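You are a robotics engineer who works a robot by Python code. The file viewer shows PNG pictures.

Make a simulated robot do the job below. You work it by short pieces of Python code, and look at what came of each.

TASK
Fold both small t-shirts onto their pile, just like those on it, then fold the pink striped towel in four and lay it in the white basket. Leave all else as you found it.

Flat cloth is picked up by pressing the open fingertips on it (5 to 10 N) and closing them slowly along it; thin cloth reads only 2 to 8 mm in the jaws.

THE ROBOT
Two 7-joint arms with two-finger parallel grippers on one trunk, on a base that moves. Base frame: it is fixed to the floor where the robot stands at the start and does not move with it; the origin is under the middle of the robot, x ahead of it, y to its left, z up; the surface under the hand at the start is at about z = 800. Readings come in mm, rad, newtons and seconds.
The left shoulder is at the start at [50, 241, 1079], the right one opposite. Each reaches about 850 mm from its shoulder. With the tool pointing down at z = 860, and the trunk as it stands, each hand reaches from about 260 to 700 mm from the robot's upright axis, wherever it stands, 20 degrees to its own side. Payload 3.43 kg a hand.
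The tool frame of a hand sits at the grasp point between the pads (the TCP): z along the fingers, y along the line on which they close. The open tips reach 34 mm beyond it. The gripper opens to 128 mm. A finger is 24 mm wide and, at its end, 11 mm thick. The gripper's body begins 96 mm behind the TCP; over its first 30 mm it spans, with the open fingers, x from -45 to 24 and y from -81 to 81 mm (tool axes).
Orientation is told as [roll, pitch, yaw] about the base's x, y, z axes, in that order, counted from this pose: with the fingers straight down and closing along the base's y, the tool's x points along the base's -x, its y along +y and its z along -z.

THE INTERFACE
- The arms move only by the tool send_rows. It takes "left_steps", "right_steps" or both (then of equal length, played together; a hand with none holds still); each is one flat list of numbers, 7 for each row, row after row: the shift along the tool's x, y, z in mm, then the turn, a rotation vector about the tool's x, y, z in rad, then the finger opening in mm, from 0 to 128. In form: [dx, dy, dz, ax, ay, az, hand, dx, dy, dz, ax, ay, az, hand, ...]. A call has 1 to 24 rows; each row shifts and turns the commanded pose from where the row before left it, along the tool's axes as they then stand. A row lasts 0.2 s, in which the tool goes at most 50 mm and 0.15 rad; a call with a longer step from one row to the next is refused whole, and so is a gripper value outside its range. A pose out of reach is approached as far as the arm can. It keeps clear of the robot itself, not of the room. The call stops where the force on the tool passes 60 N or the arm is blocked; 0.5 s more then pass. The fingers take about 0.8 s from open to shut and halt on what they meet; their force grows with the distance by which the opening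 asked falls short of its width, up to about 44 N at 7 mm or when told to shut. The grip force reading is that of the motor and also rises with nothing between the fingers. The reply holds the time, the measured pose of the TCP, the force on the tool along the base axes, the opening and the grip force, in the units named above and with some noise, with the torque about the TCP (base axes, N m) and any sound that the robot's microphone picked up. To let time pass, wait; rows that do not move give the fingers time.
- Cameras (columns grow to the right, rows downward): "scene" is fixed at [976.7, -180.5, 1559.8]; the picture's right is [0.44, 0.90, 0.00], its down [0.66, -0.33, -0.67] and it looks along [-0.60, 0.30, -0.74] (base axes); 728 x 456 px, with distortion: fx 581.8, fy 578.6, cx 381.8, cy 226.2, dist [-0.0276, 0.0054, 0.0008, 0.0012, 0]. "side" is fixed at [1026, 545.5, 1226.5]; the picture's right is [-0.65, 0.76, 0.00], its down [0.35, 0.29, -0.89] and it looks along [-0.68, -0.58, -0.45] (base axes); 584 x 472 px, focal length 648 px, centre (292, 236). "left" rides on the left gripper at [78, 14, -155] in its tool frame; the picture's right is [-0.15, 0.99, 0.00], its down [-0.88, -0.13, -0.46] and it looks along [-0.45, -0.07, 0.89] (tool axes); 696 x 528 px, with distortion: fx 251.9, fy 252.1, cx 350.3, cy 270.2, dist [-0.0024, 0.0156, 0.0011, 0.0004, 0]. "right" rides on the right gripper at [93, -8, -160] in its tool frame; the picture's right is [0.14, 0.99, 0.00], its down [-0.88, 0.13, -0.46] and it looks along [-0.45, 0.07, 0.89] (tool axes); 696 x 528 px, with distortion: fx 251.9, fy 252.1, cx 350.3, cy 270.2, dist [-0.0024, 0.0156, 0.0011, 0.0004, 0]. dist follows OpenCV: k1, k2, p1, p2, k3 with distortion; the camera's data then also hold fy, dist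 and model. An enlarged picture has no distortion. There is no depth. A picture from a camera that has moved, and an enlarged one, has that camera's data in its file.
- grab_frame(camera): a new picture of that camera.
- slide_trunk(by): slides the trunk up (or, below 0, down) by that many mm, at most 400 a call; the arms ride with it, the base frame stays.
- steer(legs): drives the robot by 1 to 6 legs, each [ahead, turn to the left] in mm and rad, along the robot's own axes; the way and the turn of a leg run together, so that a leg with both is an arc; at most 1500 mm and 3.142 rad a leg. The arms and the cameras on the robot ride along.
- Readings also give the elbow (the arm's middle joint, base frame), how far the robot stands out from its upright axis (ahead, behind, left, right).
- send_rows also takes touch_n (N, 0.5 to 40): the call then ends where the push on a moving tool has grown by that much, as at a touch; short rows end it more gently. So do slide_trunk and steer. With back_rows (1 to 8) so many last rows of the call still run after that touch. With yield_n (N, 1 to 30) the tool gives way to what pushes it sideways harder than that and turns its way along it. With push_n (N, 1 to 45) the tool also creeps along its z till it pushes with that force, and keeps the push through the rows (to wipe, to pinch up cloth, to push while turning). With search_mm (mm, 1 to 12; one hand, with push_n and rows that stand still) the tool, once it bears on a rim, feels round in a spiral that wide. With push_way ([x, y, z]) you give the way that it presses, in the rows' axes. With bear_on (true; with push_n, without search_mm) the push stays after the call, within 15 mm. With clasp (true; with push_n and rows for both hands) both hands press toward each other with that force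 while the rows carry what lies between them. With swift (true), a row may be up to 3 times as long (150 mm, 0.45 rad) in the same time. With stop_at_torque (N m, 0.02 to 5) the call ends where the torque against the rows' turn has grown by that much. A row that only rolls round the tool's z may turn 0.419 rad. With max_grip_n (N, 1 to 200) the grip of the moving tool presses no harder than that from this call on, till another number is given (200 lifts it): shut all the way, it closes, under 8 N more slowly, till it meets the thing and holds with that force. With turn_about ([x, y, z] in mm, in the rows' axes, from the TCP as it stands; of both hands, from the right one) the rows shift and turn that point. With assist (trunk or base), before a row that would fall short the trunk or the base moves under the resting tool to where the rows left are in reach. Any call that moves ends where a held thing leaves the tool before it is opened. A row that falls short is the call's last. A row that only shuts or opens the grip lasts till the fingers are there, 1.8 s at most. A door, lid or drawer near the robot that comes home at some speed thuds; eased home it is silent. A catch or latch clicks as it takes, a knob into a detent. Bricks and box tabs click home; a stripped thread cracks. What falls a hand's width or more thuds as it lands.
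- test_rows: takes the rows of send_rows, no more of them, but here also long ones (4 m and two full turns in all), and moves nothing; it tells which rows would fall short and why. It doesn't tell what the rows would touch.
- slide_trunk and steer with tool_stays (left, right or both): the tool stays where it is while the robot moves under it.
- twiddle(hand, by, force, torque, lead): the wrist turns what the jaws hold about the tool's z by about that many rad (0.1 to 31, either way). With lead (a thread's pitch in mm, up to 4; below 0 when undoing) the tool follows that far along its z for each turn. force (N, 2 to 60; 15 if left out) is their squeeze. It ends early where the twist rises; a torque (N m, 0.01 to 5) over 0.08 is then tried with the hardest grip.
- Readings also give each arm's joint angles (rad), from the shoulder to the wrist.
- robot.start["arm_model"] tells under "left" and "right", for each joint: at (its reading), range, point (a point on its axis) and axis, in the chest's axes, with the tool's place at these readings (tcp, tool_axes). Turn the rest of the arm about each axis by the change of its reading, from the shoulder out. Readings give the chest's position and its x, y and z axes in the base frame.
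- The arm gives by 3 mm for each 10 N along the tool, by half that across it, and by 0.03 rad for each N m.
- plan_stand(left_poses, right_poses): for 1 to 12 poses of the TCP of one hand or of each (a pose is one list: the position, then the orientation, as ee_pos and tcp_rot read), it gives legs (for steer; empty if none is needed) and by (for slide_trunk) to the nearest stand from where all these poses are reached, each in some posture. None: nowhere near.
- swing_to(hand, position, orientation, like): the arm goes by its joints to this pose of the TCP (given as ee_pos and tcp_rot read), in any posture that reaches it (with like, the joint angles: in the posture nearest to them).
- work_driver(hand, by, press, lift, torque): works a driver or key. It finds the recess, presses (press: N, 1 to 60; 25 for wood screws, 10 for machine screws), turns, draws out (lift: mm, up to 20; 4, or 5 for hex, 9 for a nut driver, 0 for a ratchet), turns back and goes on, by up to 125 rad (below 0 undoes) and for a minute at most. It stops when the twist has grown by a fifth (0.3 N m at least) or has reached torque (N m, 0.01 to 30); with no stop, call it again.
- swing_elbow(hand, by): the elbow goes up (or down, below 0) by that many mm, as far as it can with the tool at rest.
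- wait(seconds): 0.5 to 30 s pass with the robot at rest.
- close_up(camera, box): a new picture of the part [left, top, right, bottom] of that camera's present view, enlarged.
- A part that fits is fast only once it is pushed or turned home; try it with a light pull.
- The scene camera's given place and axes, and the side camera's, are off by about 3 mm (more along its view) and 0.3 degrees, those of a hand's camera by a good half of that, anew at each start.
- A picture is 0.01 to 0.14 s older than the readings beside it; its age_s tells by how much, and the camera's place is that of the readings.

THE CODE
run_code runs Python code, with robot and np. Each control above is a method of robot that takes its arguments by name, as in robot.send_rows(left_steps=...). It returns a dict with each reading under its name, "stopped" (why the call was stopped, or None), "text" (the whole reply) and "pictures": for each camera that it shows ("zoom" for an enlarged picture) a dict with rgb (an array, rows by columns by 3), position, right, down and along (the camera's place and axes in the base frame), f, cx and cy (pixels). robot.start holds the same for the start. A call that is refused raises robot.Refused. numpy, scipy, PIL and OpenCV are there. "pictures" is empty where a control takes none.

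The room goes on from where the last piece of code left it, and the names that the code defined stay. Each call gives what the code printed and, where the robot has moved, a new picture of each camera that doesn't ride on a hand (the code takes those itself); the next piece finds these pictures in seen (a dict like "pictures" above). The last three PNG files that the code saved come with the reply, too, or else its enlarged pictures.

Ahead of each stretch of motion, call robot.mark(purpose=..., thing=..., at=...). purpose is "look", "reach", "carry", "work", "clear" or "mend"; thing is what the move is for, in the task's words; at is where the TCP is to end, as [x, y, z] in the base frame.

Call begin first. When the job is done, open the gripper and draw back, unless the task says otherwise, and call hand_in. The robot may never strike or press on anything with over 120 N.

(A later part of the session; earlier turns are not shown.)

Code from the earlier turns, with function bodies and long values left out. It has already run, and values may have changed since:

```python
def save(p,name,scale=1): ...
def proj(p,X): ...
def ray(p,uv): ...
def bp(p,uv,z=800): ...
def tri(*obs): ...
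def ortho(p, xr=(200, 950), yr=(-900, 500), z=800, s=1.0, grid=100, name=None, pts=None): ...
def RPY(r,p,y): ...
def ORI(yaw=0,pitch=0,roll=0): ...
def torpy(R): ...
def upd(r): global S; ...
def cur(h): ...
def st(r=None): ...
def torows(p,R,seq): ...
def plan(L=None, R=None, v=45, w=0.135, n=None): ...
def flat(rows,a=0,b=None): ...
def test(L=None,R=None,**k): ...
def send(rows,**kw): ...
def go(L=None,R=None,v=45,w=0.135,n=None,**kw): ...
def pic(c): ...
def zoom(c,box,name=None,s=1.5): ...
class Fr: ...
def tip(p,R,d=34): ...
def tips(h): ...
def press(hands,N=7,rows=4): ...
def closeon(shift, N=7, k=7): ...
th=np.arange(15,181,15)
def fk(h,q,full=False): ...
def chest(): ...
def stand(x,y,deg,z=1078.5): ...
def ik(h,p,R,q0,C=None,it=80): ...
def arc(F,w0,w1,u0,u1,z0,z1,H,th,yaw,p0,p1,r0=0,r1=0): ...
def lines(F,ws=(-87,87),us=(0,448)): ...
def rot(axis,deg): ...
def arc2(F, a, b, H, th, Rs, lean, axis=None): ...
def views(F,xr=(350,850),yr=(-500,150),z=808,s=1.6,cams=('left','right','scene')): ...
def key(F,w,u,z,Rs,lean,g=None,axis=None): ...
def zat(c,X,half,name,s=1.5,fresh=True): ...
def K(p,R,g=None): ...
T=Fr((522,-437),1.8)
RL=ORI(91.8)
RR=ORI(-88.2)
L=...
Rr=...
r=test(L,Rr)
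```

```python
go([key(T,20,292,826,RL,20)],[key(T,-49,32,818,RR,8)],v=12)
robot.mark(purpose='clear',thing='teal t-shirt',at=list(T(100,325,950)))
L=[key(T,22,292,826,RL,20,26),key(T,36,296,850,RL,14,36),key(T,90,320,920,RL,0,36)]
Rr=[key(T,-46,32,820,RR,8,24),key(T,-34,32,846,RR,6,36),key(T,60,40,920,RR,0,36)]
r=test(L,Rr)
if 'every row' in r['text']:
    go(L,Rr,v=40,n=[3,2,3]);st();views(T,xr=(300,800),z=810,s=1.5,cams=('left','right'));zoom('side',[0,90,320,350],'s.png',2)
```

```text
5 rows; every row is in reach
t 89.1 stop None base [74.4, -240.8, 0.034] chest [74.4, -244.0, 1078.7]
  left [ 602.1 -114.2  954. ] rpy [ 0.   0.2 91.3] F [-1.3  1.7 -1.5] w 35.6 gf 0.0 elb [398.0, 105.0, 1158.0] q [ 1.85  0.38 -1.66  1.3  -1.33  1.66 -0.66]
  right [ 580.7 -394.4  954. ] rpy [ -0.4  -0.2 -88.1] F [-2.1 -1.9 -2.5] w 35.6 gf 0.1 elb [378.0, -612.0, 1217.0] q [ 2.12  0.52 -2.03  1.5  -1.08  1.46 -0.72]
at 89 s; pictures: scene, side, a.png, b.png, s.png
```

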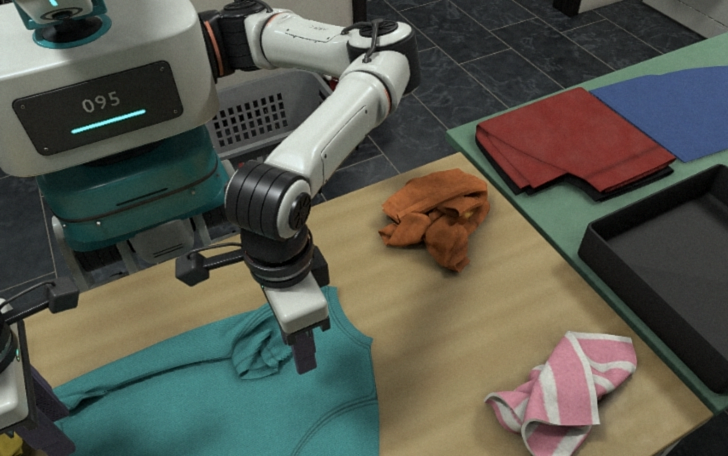

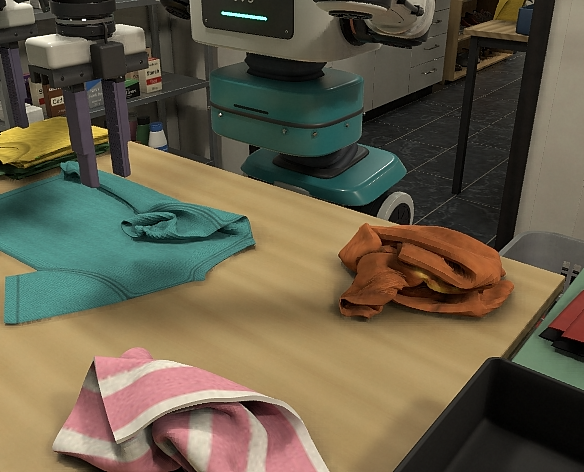

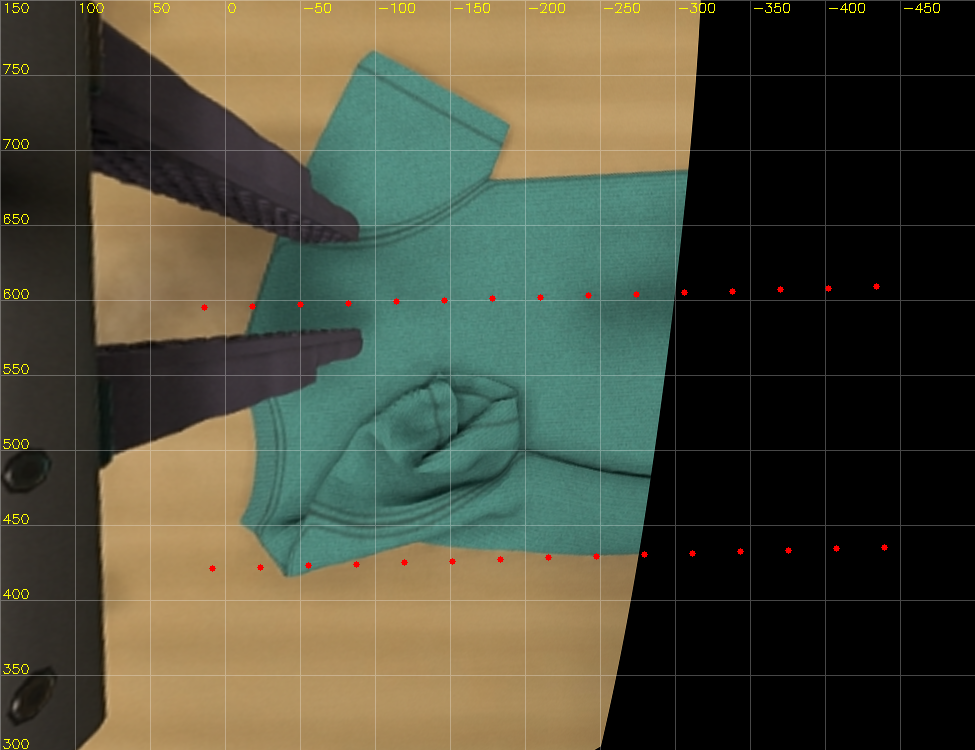

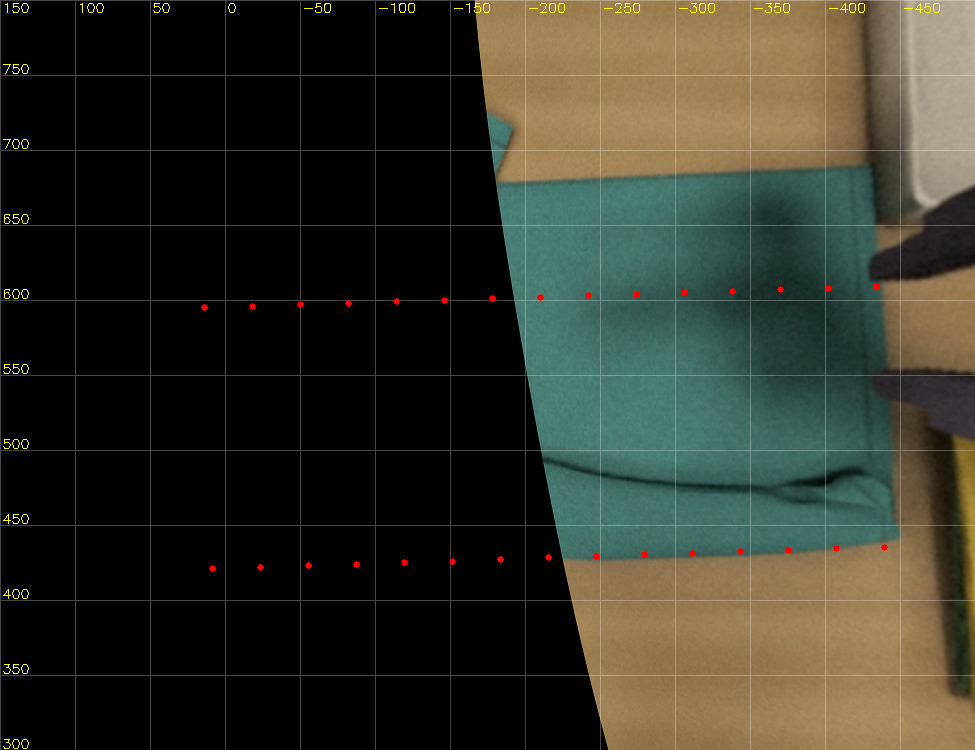

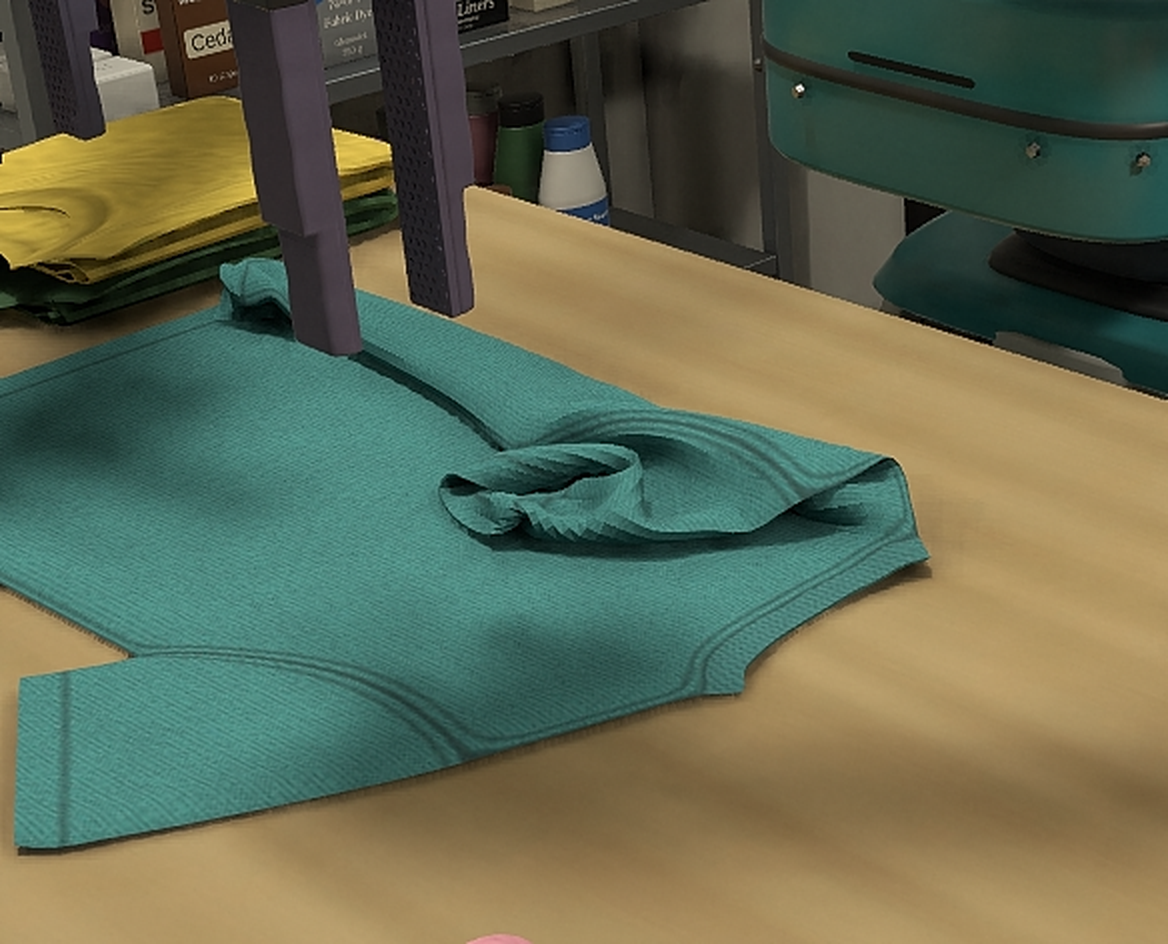

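```python
Za=zat('left',[505,-135,825],85,'a.png');Zb=zat('scene',[505,-135,825],55,'b.png');Zs=zat('side',[505,-135,825],55,'c.png')
```

```text
at 89 s; pictures: a.png, b.png, c.png
```

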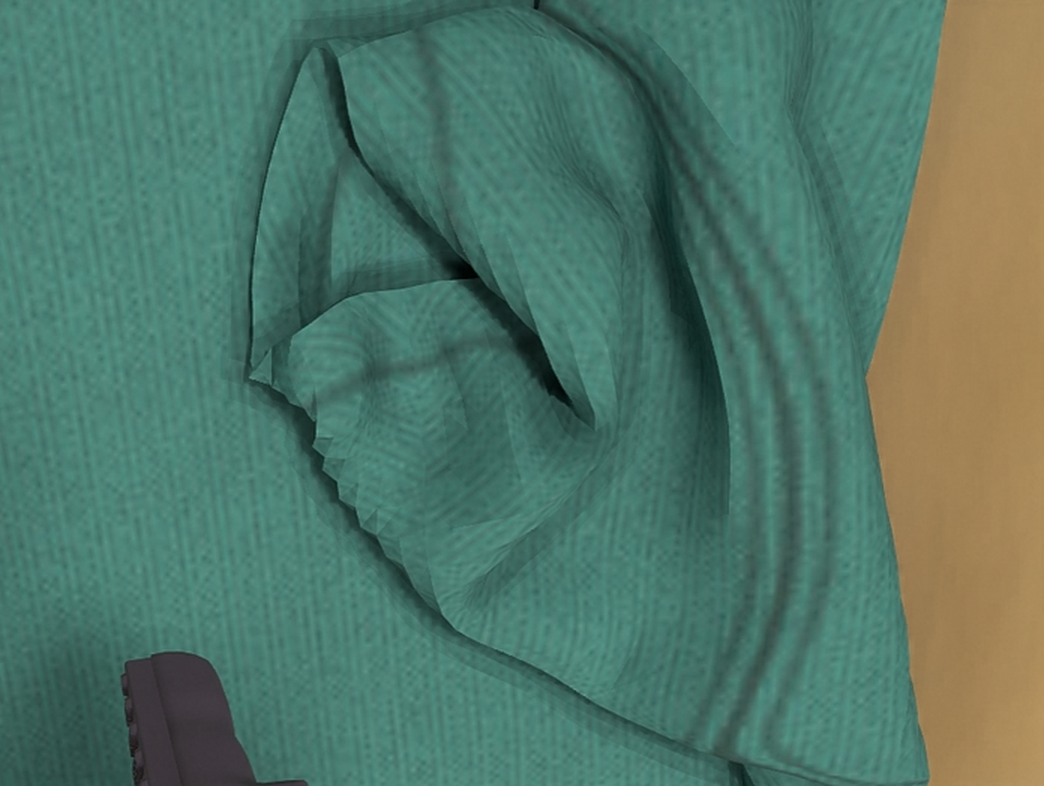

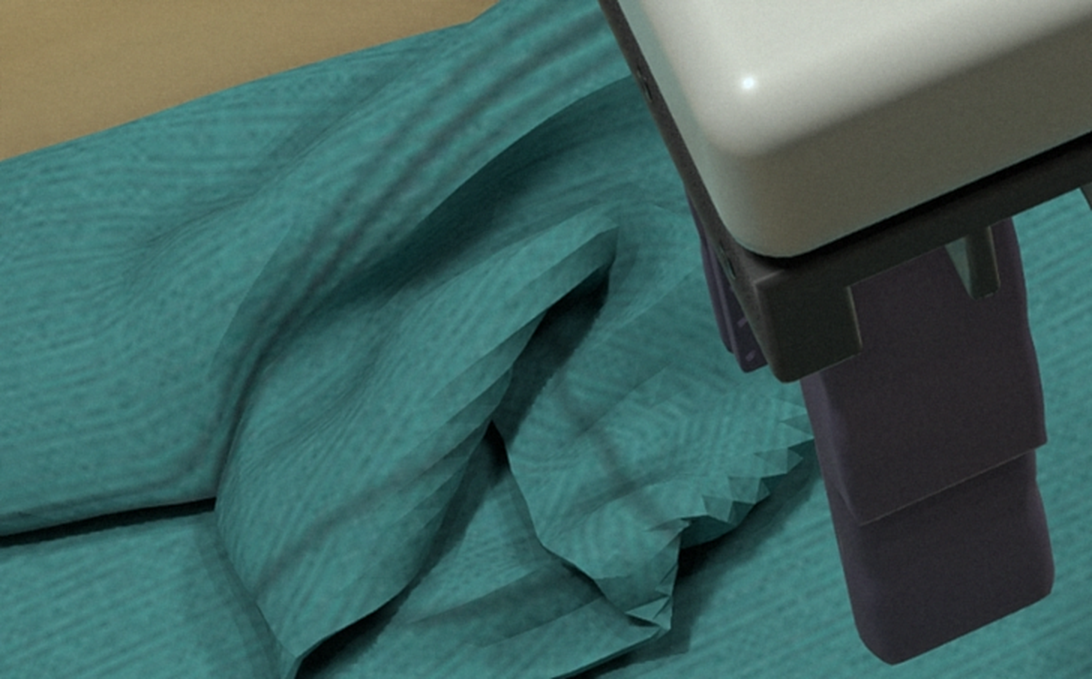

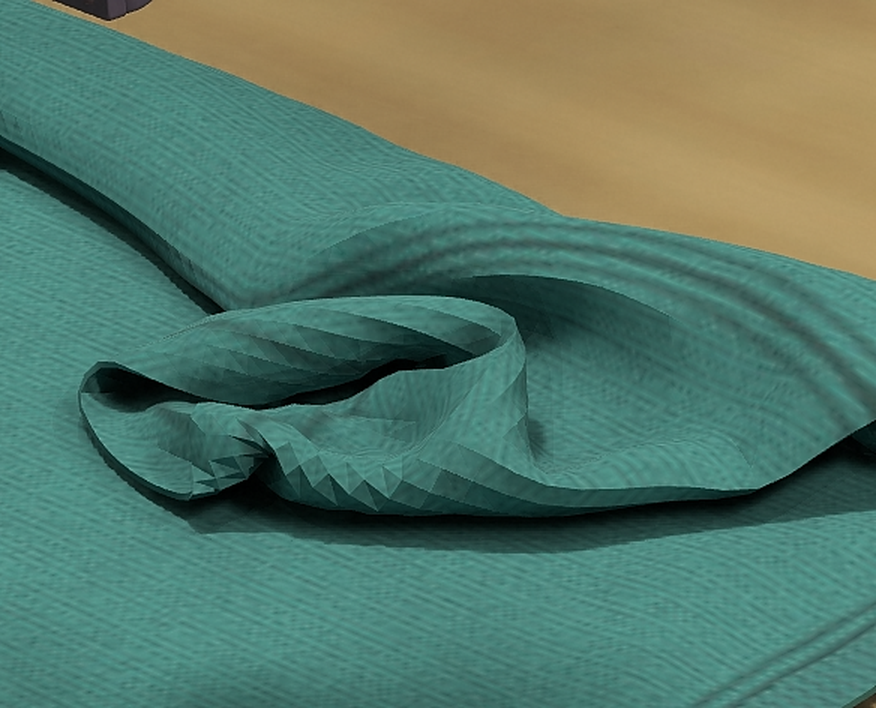

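```python
a,e=tri((Za,(440/1.5,330/1.5)),(Zb,(565/1.5,430/1.5)));print(a,e)
Rs=ORI(115)
robot.mark(purpose='work',thing='teal t-shirt',at=[560,-105,844])
L=[K([a[0],a[1]+3,850],Rs,0),K([a[0],a[1]+3,810],Rs,0),K([a[0]+42,a[1]+40,809.5],Rs,0),K([a[0]+55,a[1]+50,850],Rs,0)]
go(L,v=[45,15,12,30],n=[4,3,5,2]);st();Za=zat('left',[515,-135,825],130,'a.png');Zs=zat('side',[515,-135,825],90,'c.png')
```

```text
[ 517.9 -142.5  819.3] [4.8, 4.8]
t 92.3 stop None base [74.4, -240.9, 0.034] chest [74.3, -243.9, 1079.1]
  left [572.5 -92.  884.6] rpy [  0.4  -0.3 115.1] F [-0.9  2.6 -2.9] w 0.0 gf 34.4 elb [387.0, 142.0, 1134.0] q [ 1.78  0.51 -1.74  1.53 -1.38  1.52 -0.17]
  right [ 580.5 -394.4  954.3] rpy [ -0.2  -0.2 -88.2] F [-1.4  0.1 -1.5] w 35.6 gf 0.0 elb [378.0, -613.0, 1217.0] q [ 2.12  0.52 -2.04  1.51 -1.08  1.45 -0.72]
at 92 s; pictures: scene, side, a.png, c.png
```

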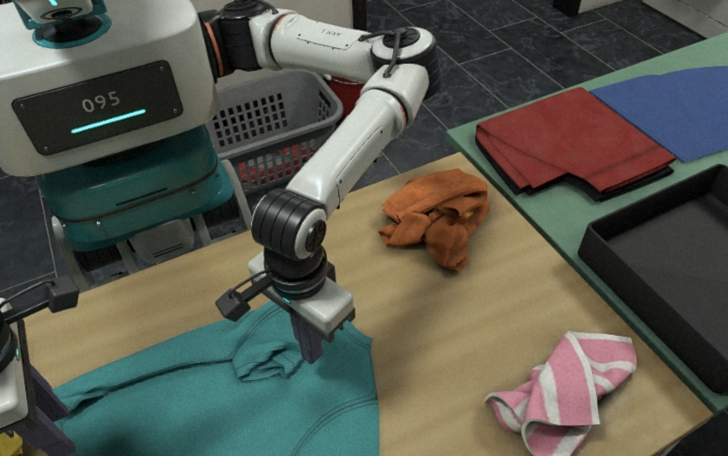

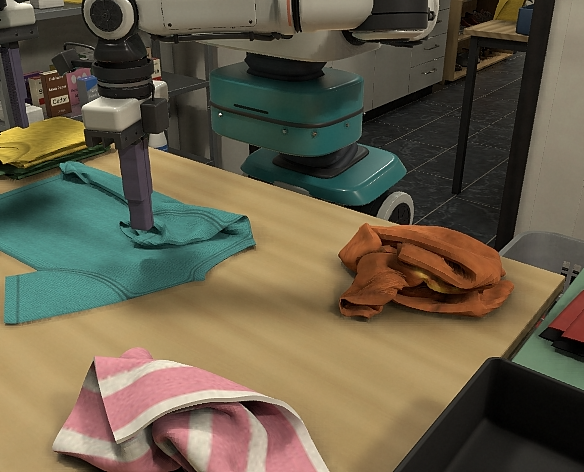

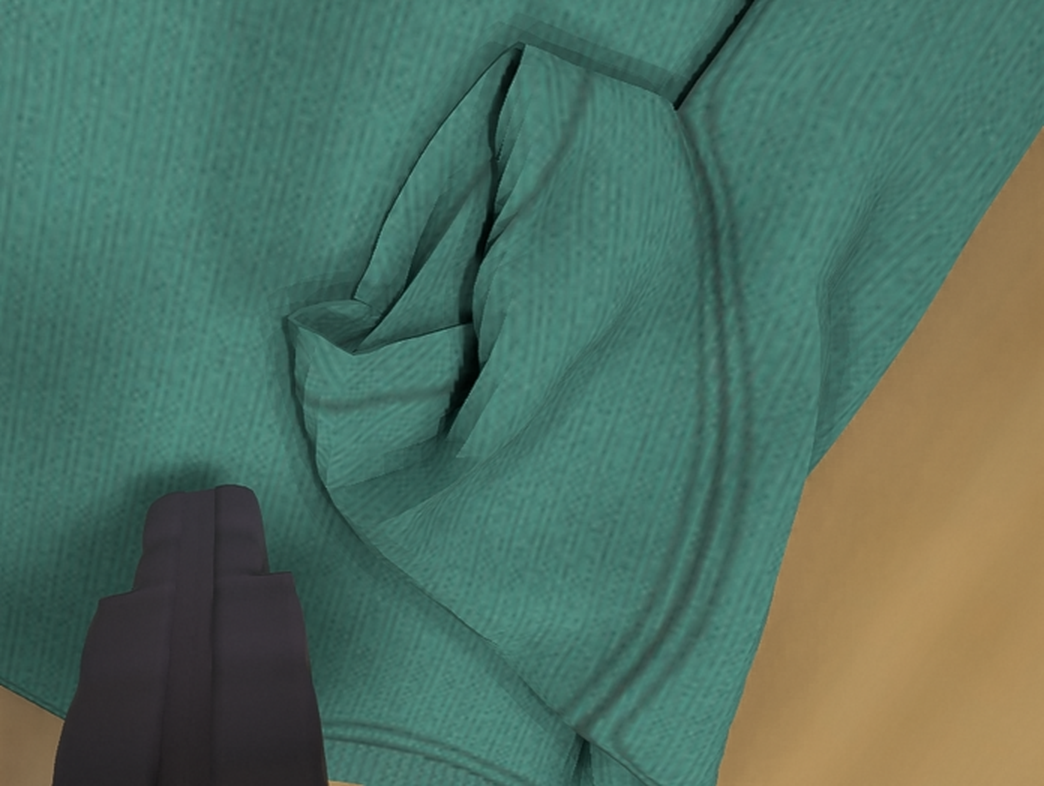

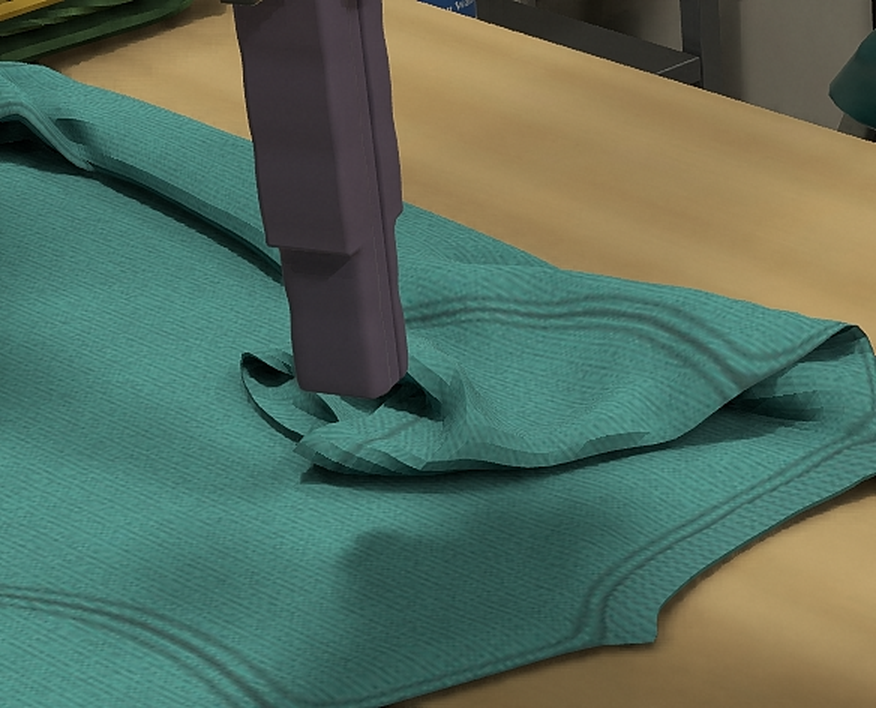

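```python
robot.mark(purpose='reach',thing='teal t-shirt',at=list(T(217,322,838)))
upd(robot.steer(legs=[[45,0]]))
L=[key(T,180,325,860,RL,0,36),key(T,217,322,835,RL,0,36),key(T,217,322,804,RL,0,36)]
Rr=[key(T,140,48,880,RR,0,28),key(T,149,48,835,RR,0,28),key(T,149,48,804,RR,0,28)]
r=test(L,Rr)
if 'every row' in r['text']:
    go(L,Rr,v=[45,30,12]);st()
    zoom('left',[230,150,470,330],'l.png');zoom('right',[230,170,470,350],'r.png')
```

```text
7 rows; every row is in reach
t 95.8 stop None base [120.0, -245.2, 0.034] chest [118.7, -242.4, 1078.7]
  left [ 728.4 -108.1  838.1] rpy [-0.1  0.2 91.7] F [-0.3  2.2  0. ] w 36.0 gf 0.0 elb [468.0, 44.0, 1092.0] q [ 1.62  0.17 -1.72  0.81 -1.43  1.5  -0.95]
  right [ 668.9 -384.3  838. ] rpy [  0.1   0.  -88.1] F [-0.8 -1.5  0.5] w 27.7 gf 0.1 elb [459.0, -583.0, 1158.0] q [ 1.88  0.42 -2.1   1.35 -1.19  1.26 -0.78]
at 96 s; pictures: scene, side, l.png, r.png
```

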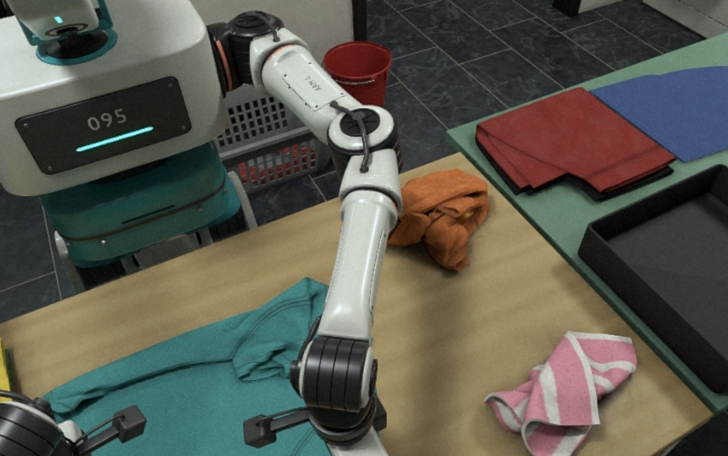

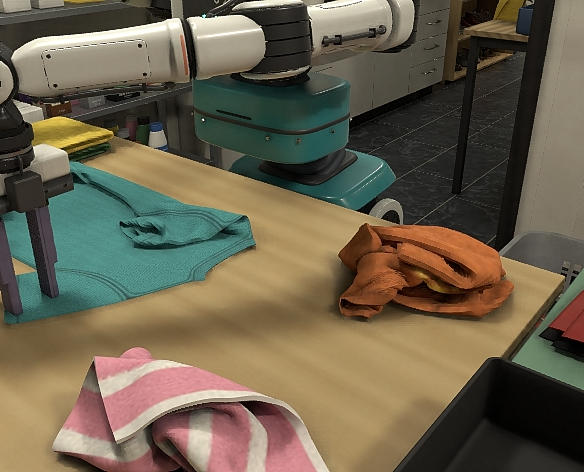

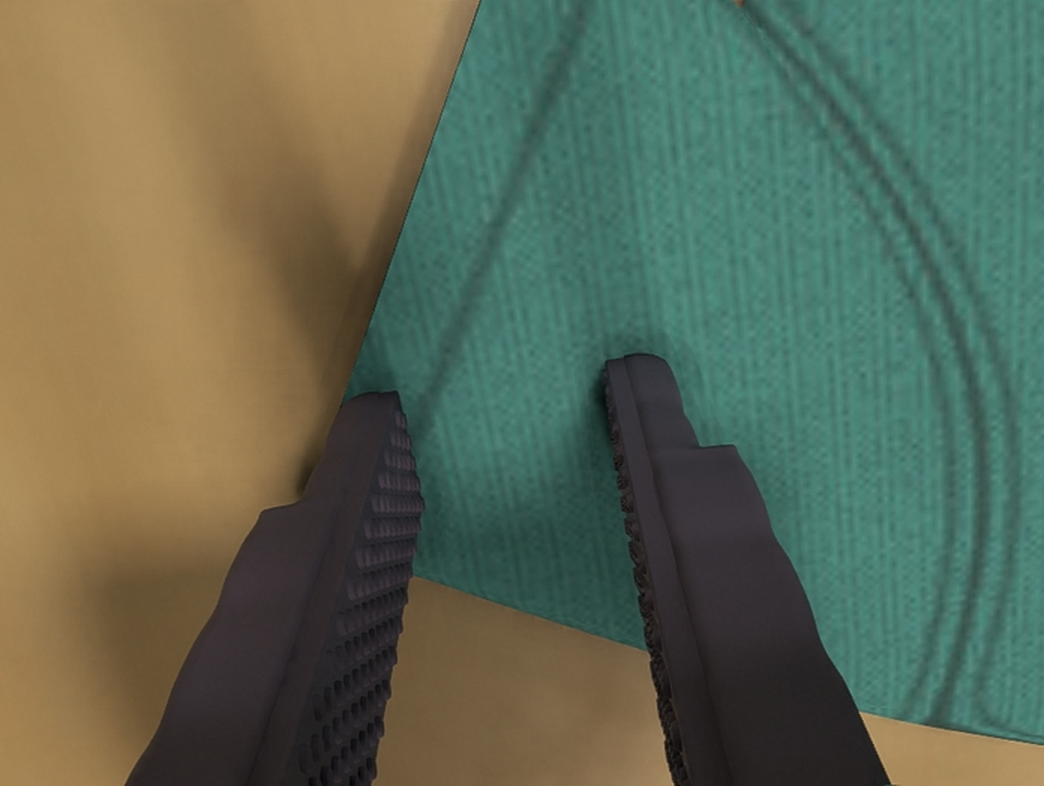

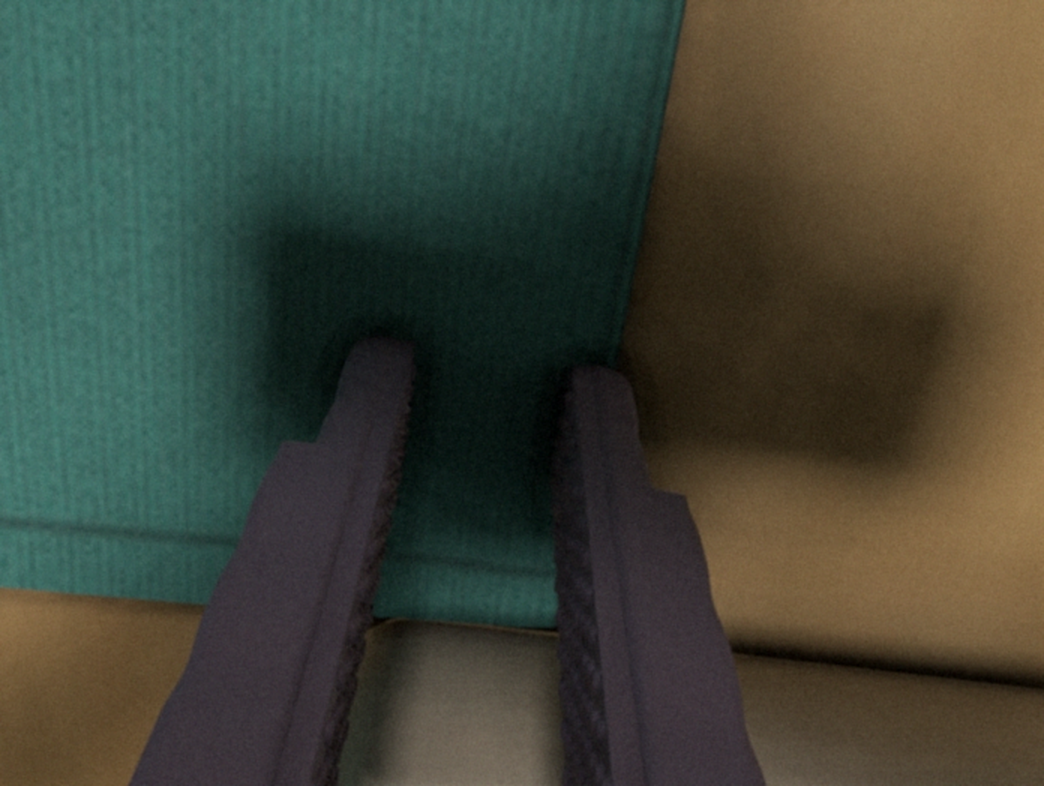

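```python
robot.mark(purpose='work',thing='teal t-shirt',at=list(T(200,322,836)))
press(['left','right'],N=8,rows=4)
closeon({'left':15,'right':-12},N=8,k=7);st()
zoom('left',[230,150,470,330],'l.png');zoom('right',[230,170,470,350],'r.png');print(T.inv(tips('left')),T.inv(tips('right')))
```

```text
t 98.9 stop None base [120.0, -245.3, 0.034] chest [117.7, -242.4, 1078.8]
  left [ 714.8 -108.8  836.2] rpy [-0.6 -0.1 92.1] F [1.6 2.4 8.4] w 4.3 gf 14.3 elb [466.0, 60.0, 1093.0] q [ 1.63  0.22 -1.73  0.93 -1.44  1.48 -0.87]
  right [ 658.5 -384.4  836.3] rpy [  0.4   0.3 -88.2] F [ 2.2 -1.   7.9] w 3.6 gf 35.0 elb [456.0, -590.0, 1160.0] q [ 1.89  0.44 -2.11  1.41 -1.2   1.24 -0.74]
[203.4 322.1] [138.3  48.5]
at 99 s; pictures: scene, side, l.png, r.png
```

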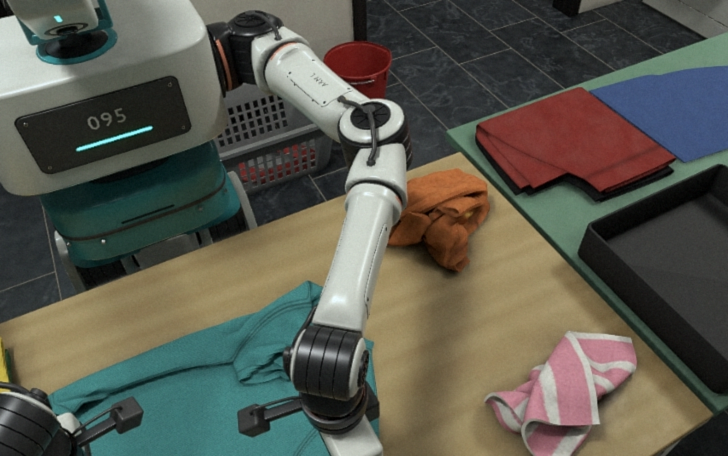

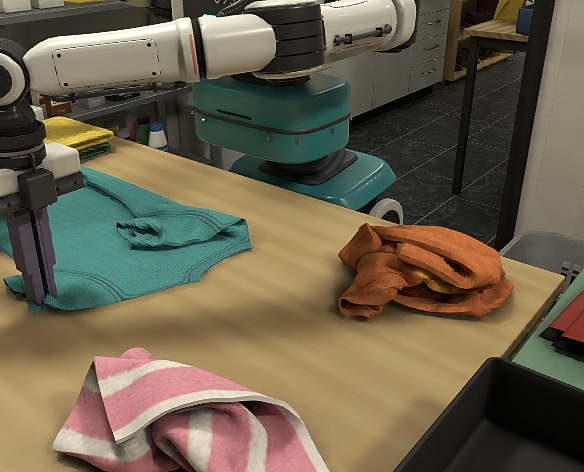

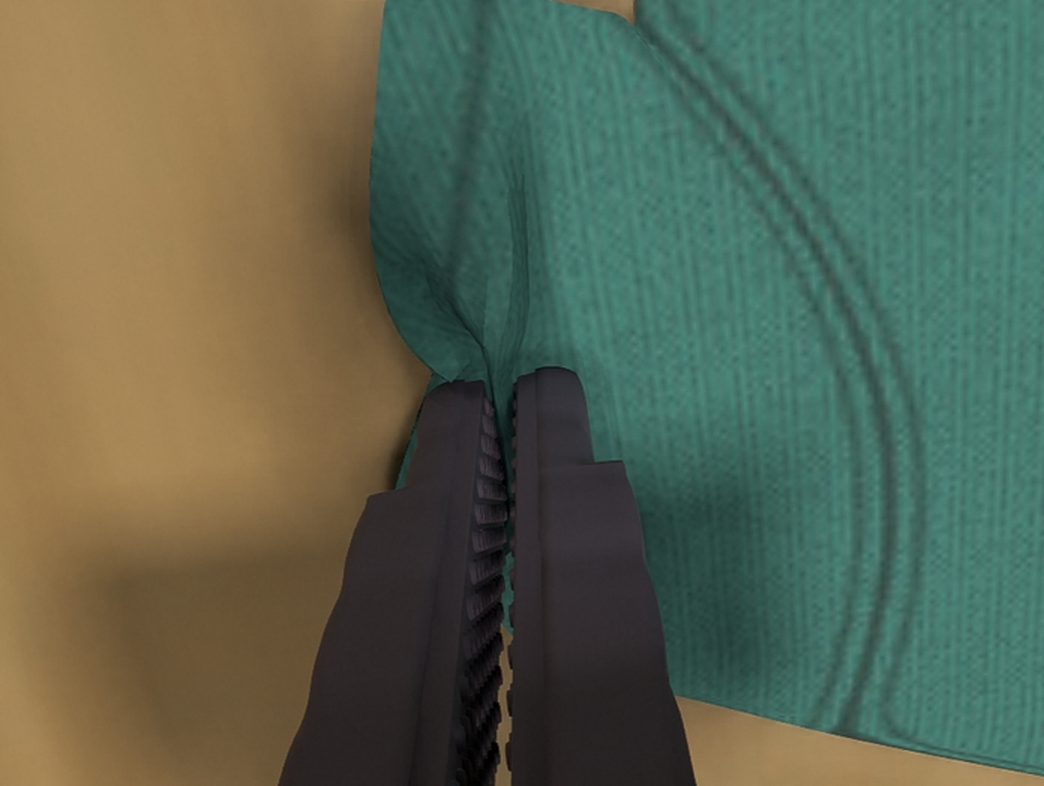

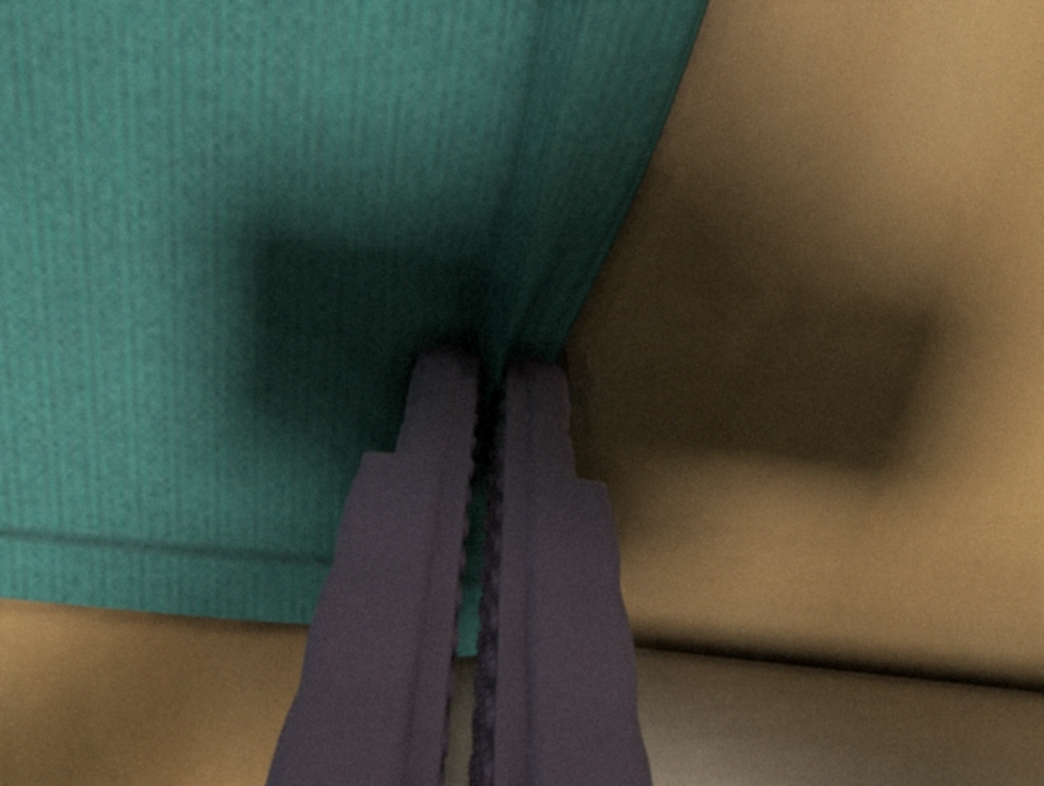

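```python
wl,ul=T.inv(tips('left'));wr,ur=T.inv(tips('right'))
AL=arc2(T,(wl,ul,803),(-10,ul-4,834),78,th,RL,-35);AR=arc2(T,(wr,ur,803),(44,ur-2,821),24,th,RR,-48)
r=test(AL,AR)
if 'every row' in r['text']:
    robot.mark(purpose='work',thing='teal t-shirt',at=list(AL[-1][0]))
    go(AL,AR,v=32);st();views(T,xr=(300,800),z=810,s=1.5,cams=('left','right'));zoom('side',[0,90,320,350],'s.png',2)
```

```text
12 rows; right hand would fall short: row 12 (row 12: joint 4 at its end (1 is at the shoulder); short by 5.0 mm and 0.052 rad; the last pose is in reach with the trunk moved by 50.0 mm; with assist the robot looks for a place from which the rows are in reach)
at 99 s; pictures: scene, side
```

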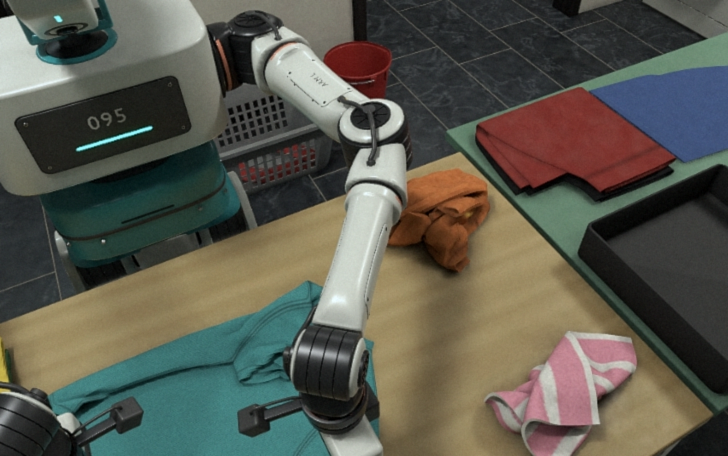

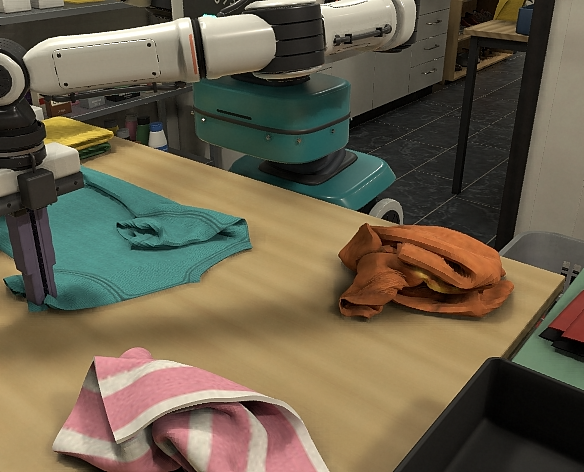

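```python
AL=arc2(T,(wl,ul,803),(-10,ul-4,834),78,th,RL,-30);AR=arc2(T,(wr,ur,803),(44,ur-2,821),24,th,RR,-38)
r=test(AL,AR)
if 'every row' in r['text']:
    robot.mark(purpose='work',thing='teal t-shirt',at=list(AL[-1][0]))
    go(AL,AR,v=32);st();views(T,xr=(300,800),z=810,s=1.5,cams=('left','right'));zoom('side',[0,90,320,350],'s.png',2)
```

```text
12 rows; every row is in reach
t 101.9 stop None base [120.0, -245.2, 0.034] chest [118.8, -242.5, 1079.2]
  left [ 484.5 -119.   859.5] rpy [-29.4   0.1  91.7] F [-0.3  1.4  1.7] w 4.0 gf 12.9 elb [416.9, 166.0, 1137.0] q [ 1.81  0.59 -1.85  2.46 -2.05  1.48  0.35]
  right [ 542.4 -390.3  843.1] rpy [ 37.5  -0.2 -88.3] F [-0.9 -1.5  1.1] w 3.6 gf 35.1 elb [414.0, -659.0, 1171.0] q [ 2.    0.69 -2.22  2.45 -2.33  1.25  0.38]
at 103 s; pictures: scene, side, a.png, b.png, s.png
```

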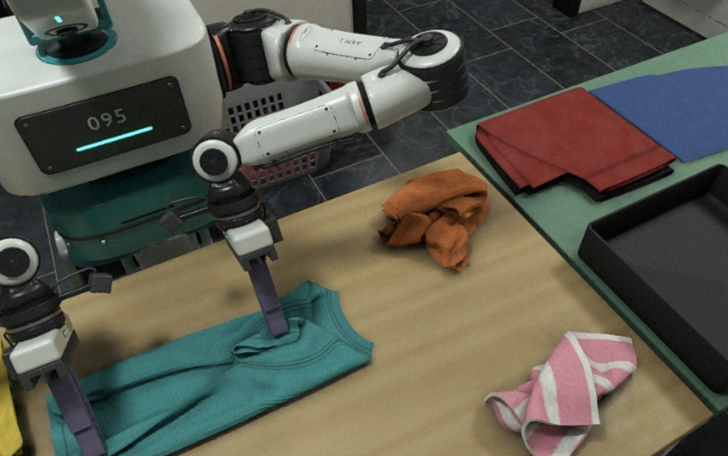

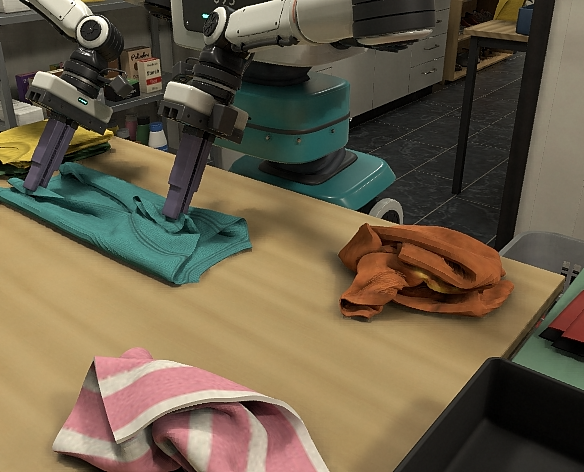

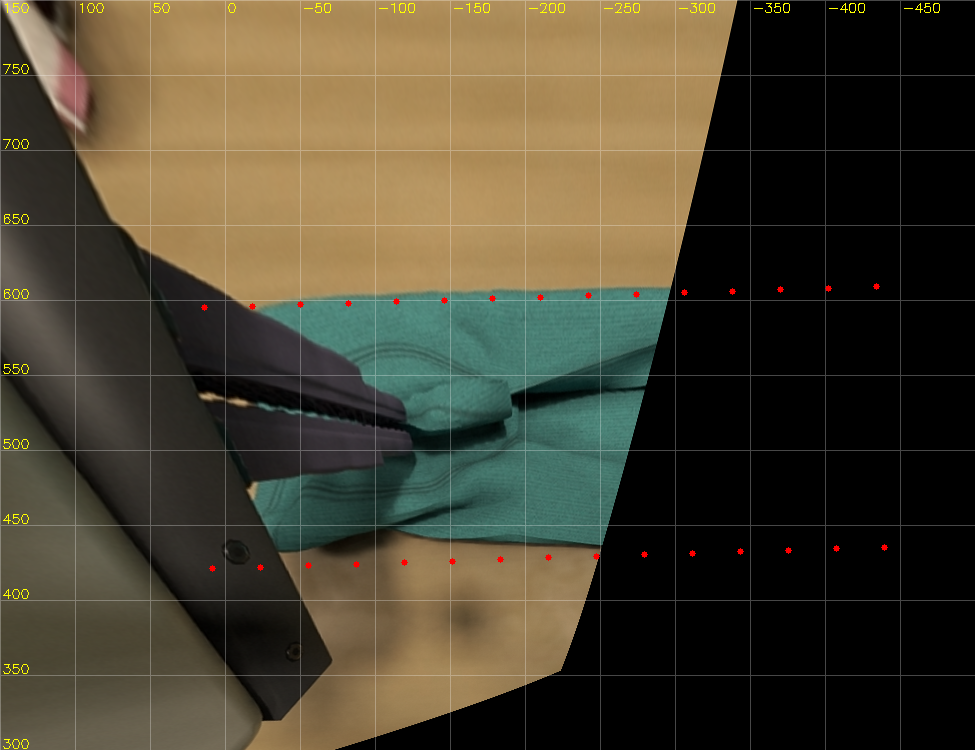

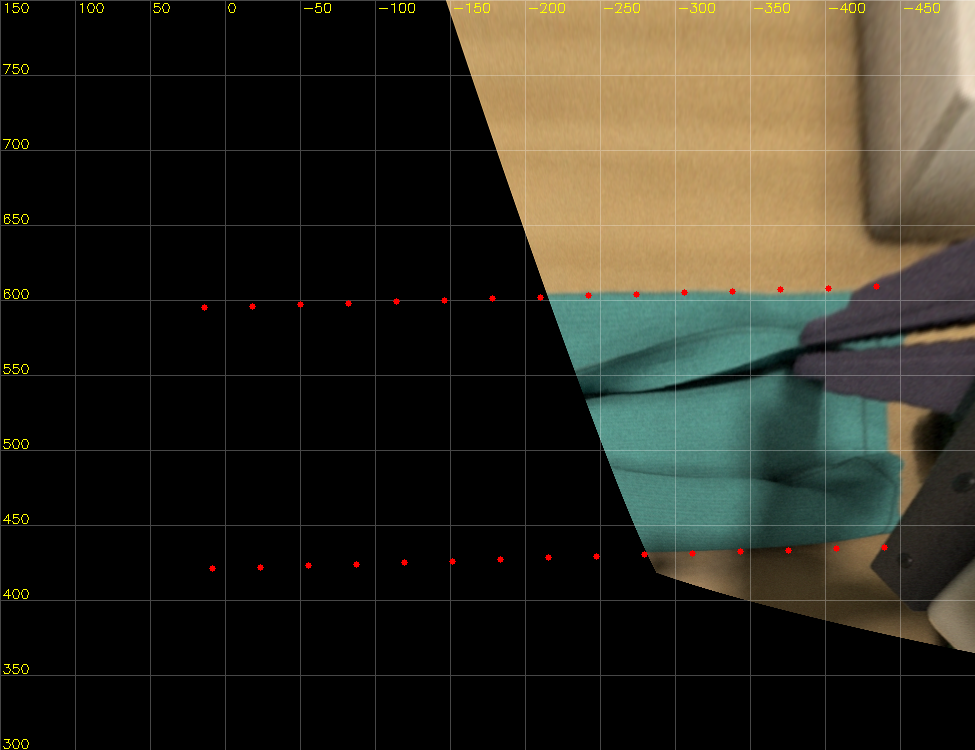

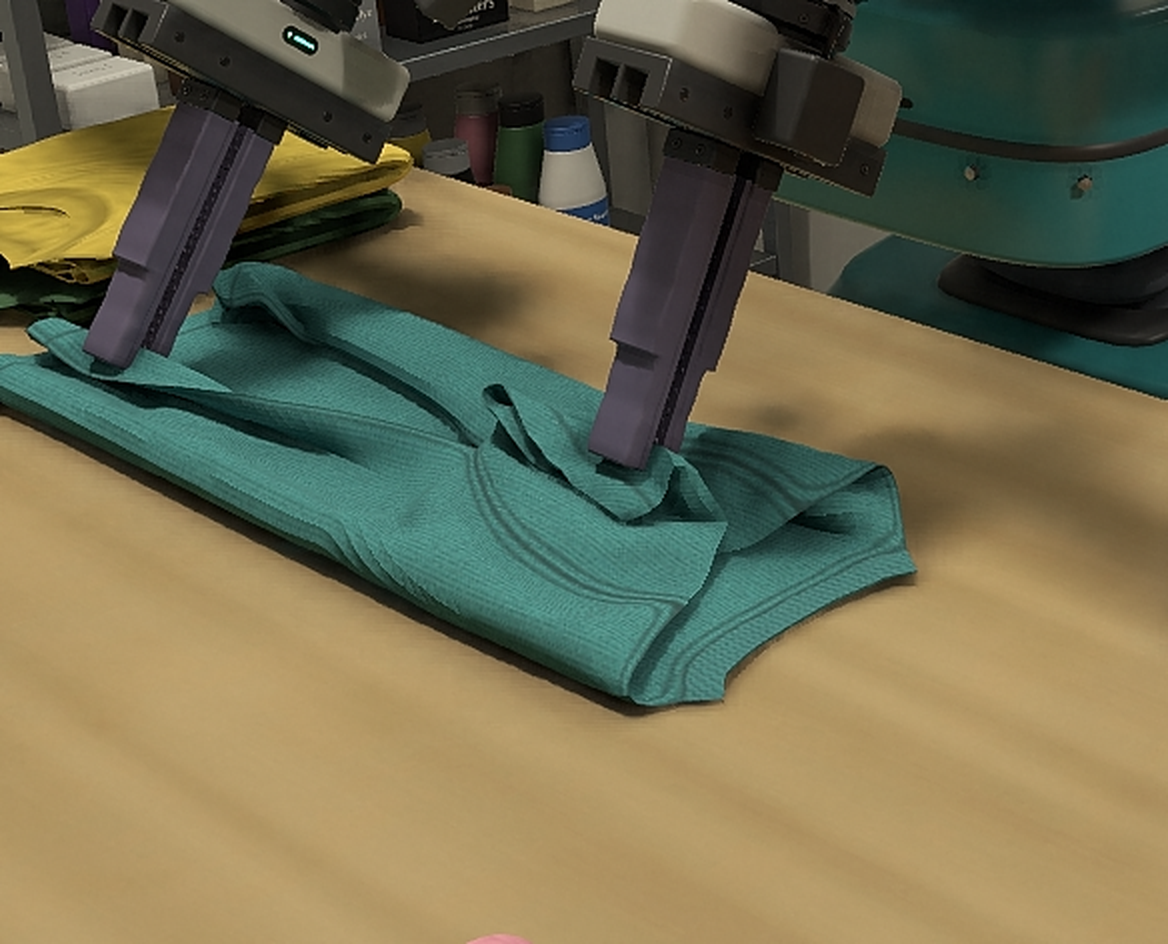

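```python
robot.mark(purpose='clear',thing='teal t-shirt',at=list(T(-20,325,960)))
L=[key(T,-12,318,835,RL,-28,26),key(T,-26,320,862,RL,-18,34),key(T,-10,330,930,RL,0,34)]
Rr=[key(T,42,46,823,RR,-36,24),key(T,28,46,848,RR,-26,34),key(T,10,60,930,RR,0,34)]
r=test(L,Rr)
if 'every row' in r['text']:
    go(L,Rr,v=40,n=[3,2,3]);st();views(T,xr=(300,750),z=812,s=1.5,cams=('left','right'));zoom('side',[0,90,320,350],'s.png',2)
```

```text
7 rows; every row is in reach
t 106.3 stop None base [120.0, -245.2, 0.034] chest [118.8, -242.6, 1079.7]
  left [ 500.9 -107.3  964.5] rpy [-0.2  0.2 91.5] F [-0.9  1.7 -0.9] w 34.0 gf 0.0 elb [399.0, 176.0, 1175.0] q [ 1.94  0.64 -1.6   1.95 -1.22  1.63 -0.26]
  right [ 528.9 -376.2  964.4] rpy [ -0.1  -0.1 -88. ] F [-0.8 -1.4 -2.9] w 34.0 gf 0.1 elb [396.0, -644.0, 1228.0] q [ 2.2   0.63 -1.94  1.9  -1.09  1.45 -0.44]
at 106 s; pictures: scene, side, a.png, b.png, s.png
```

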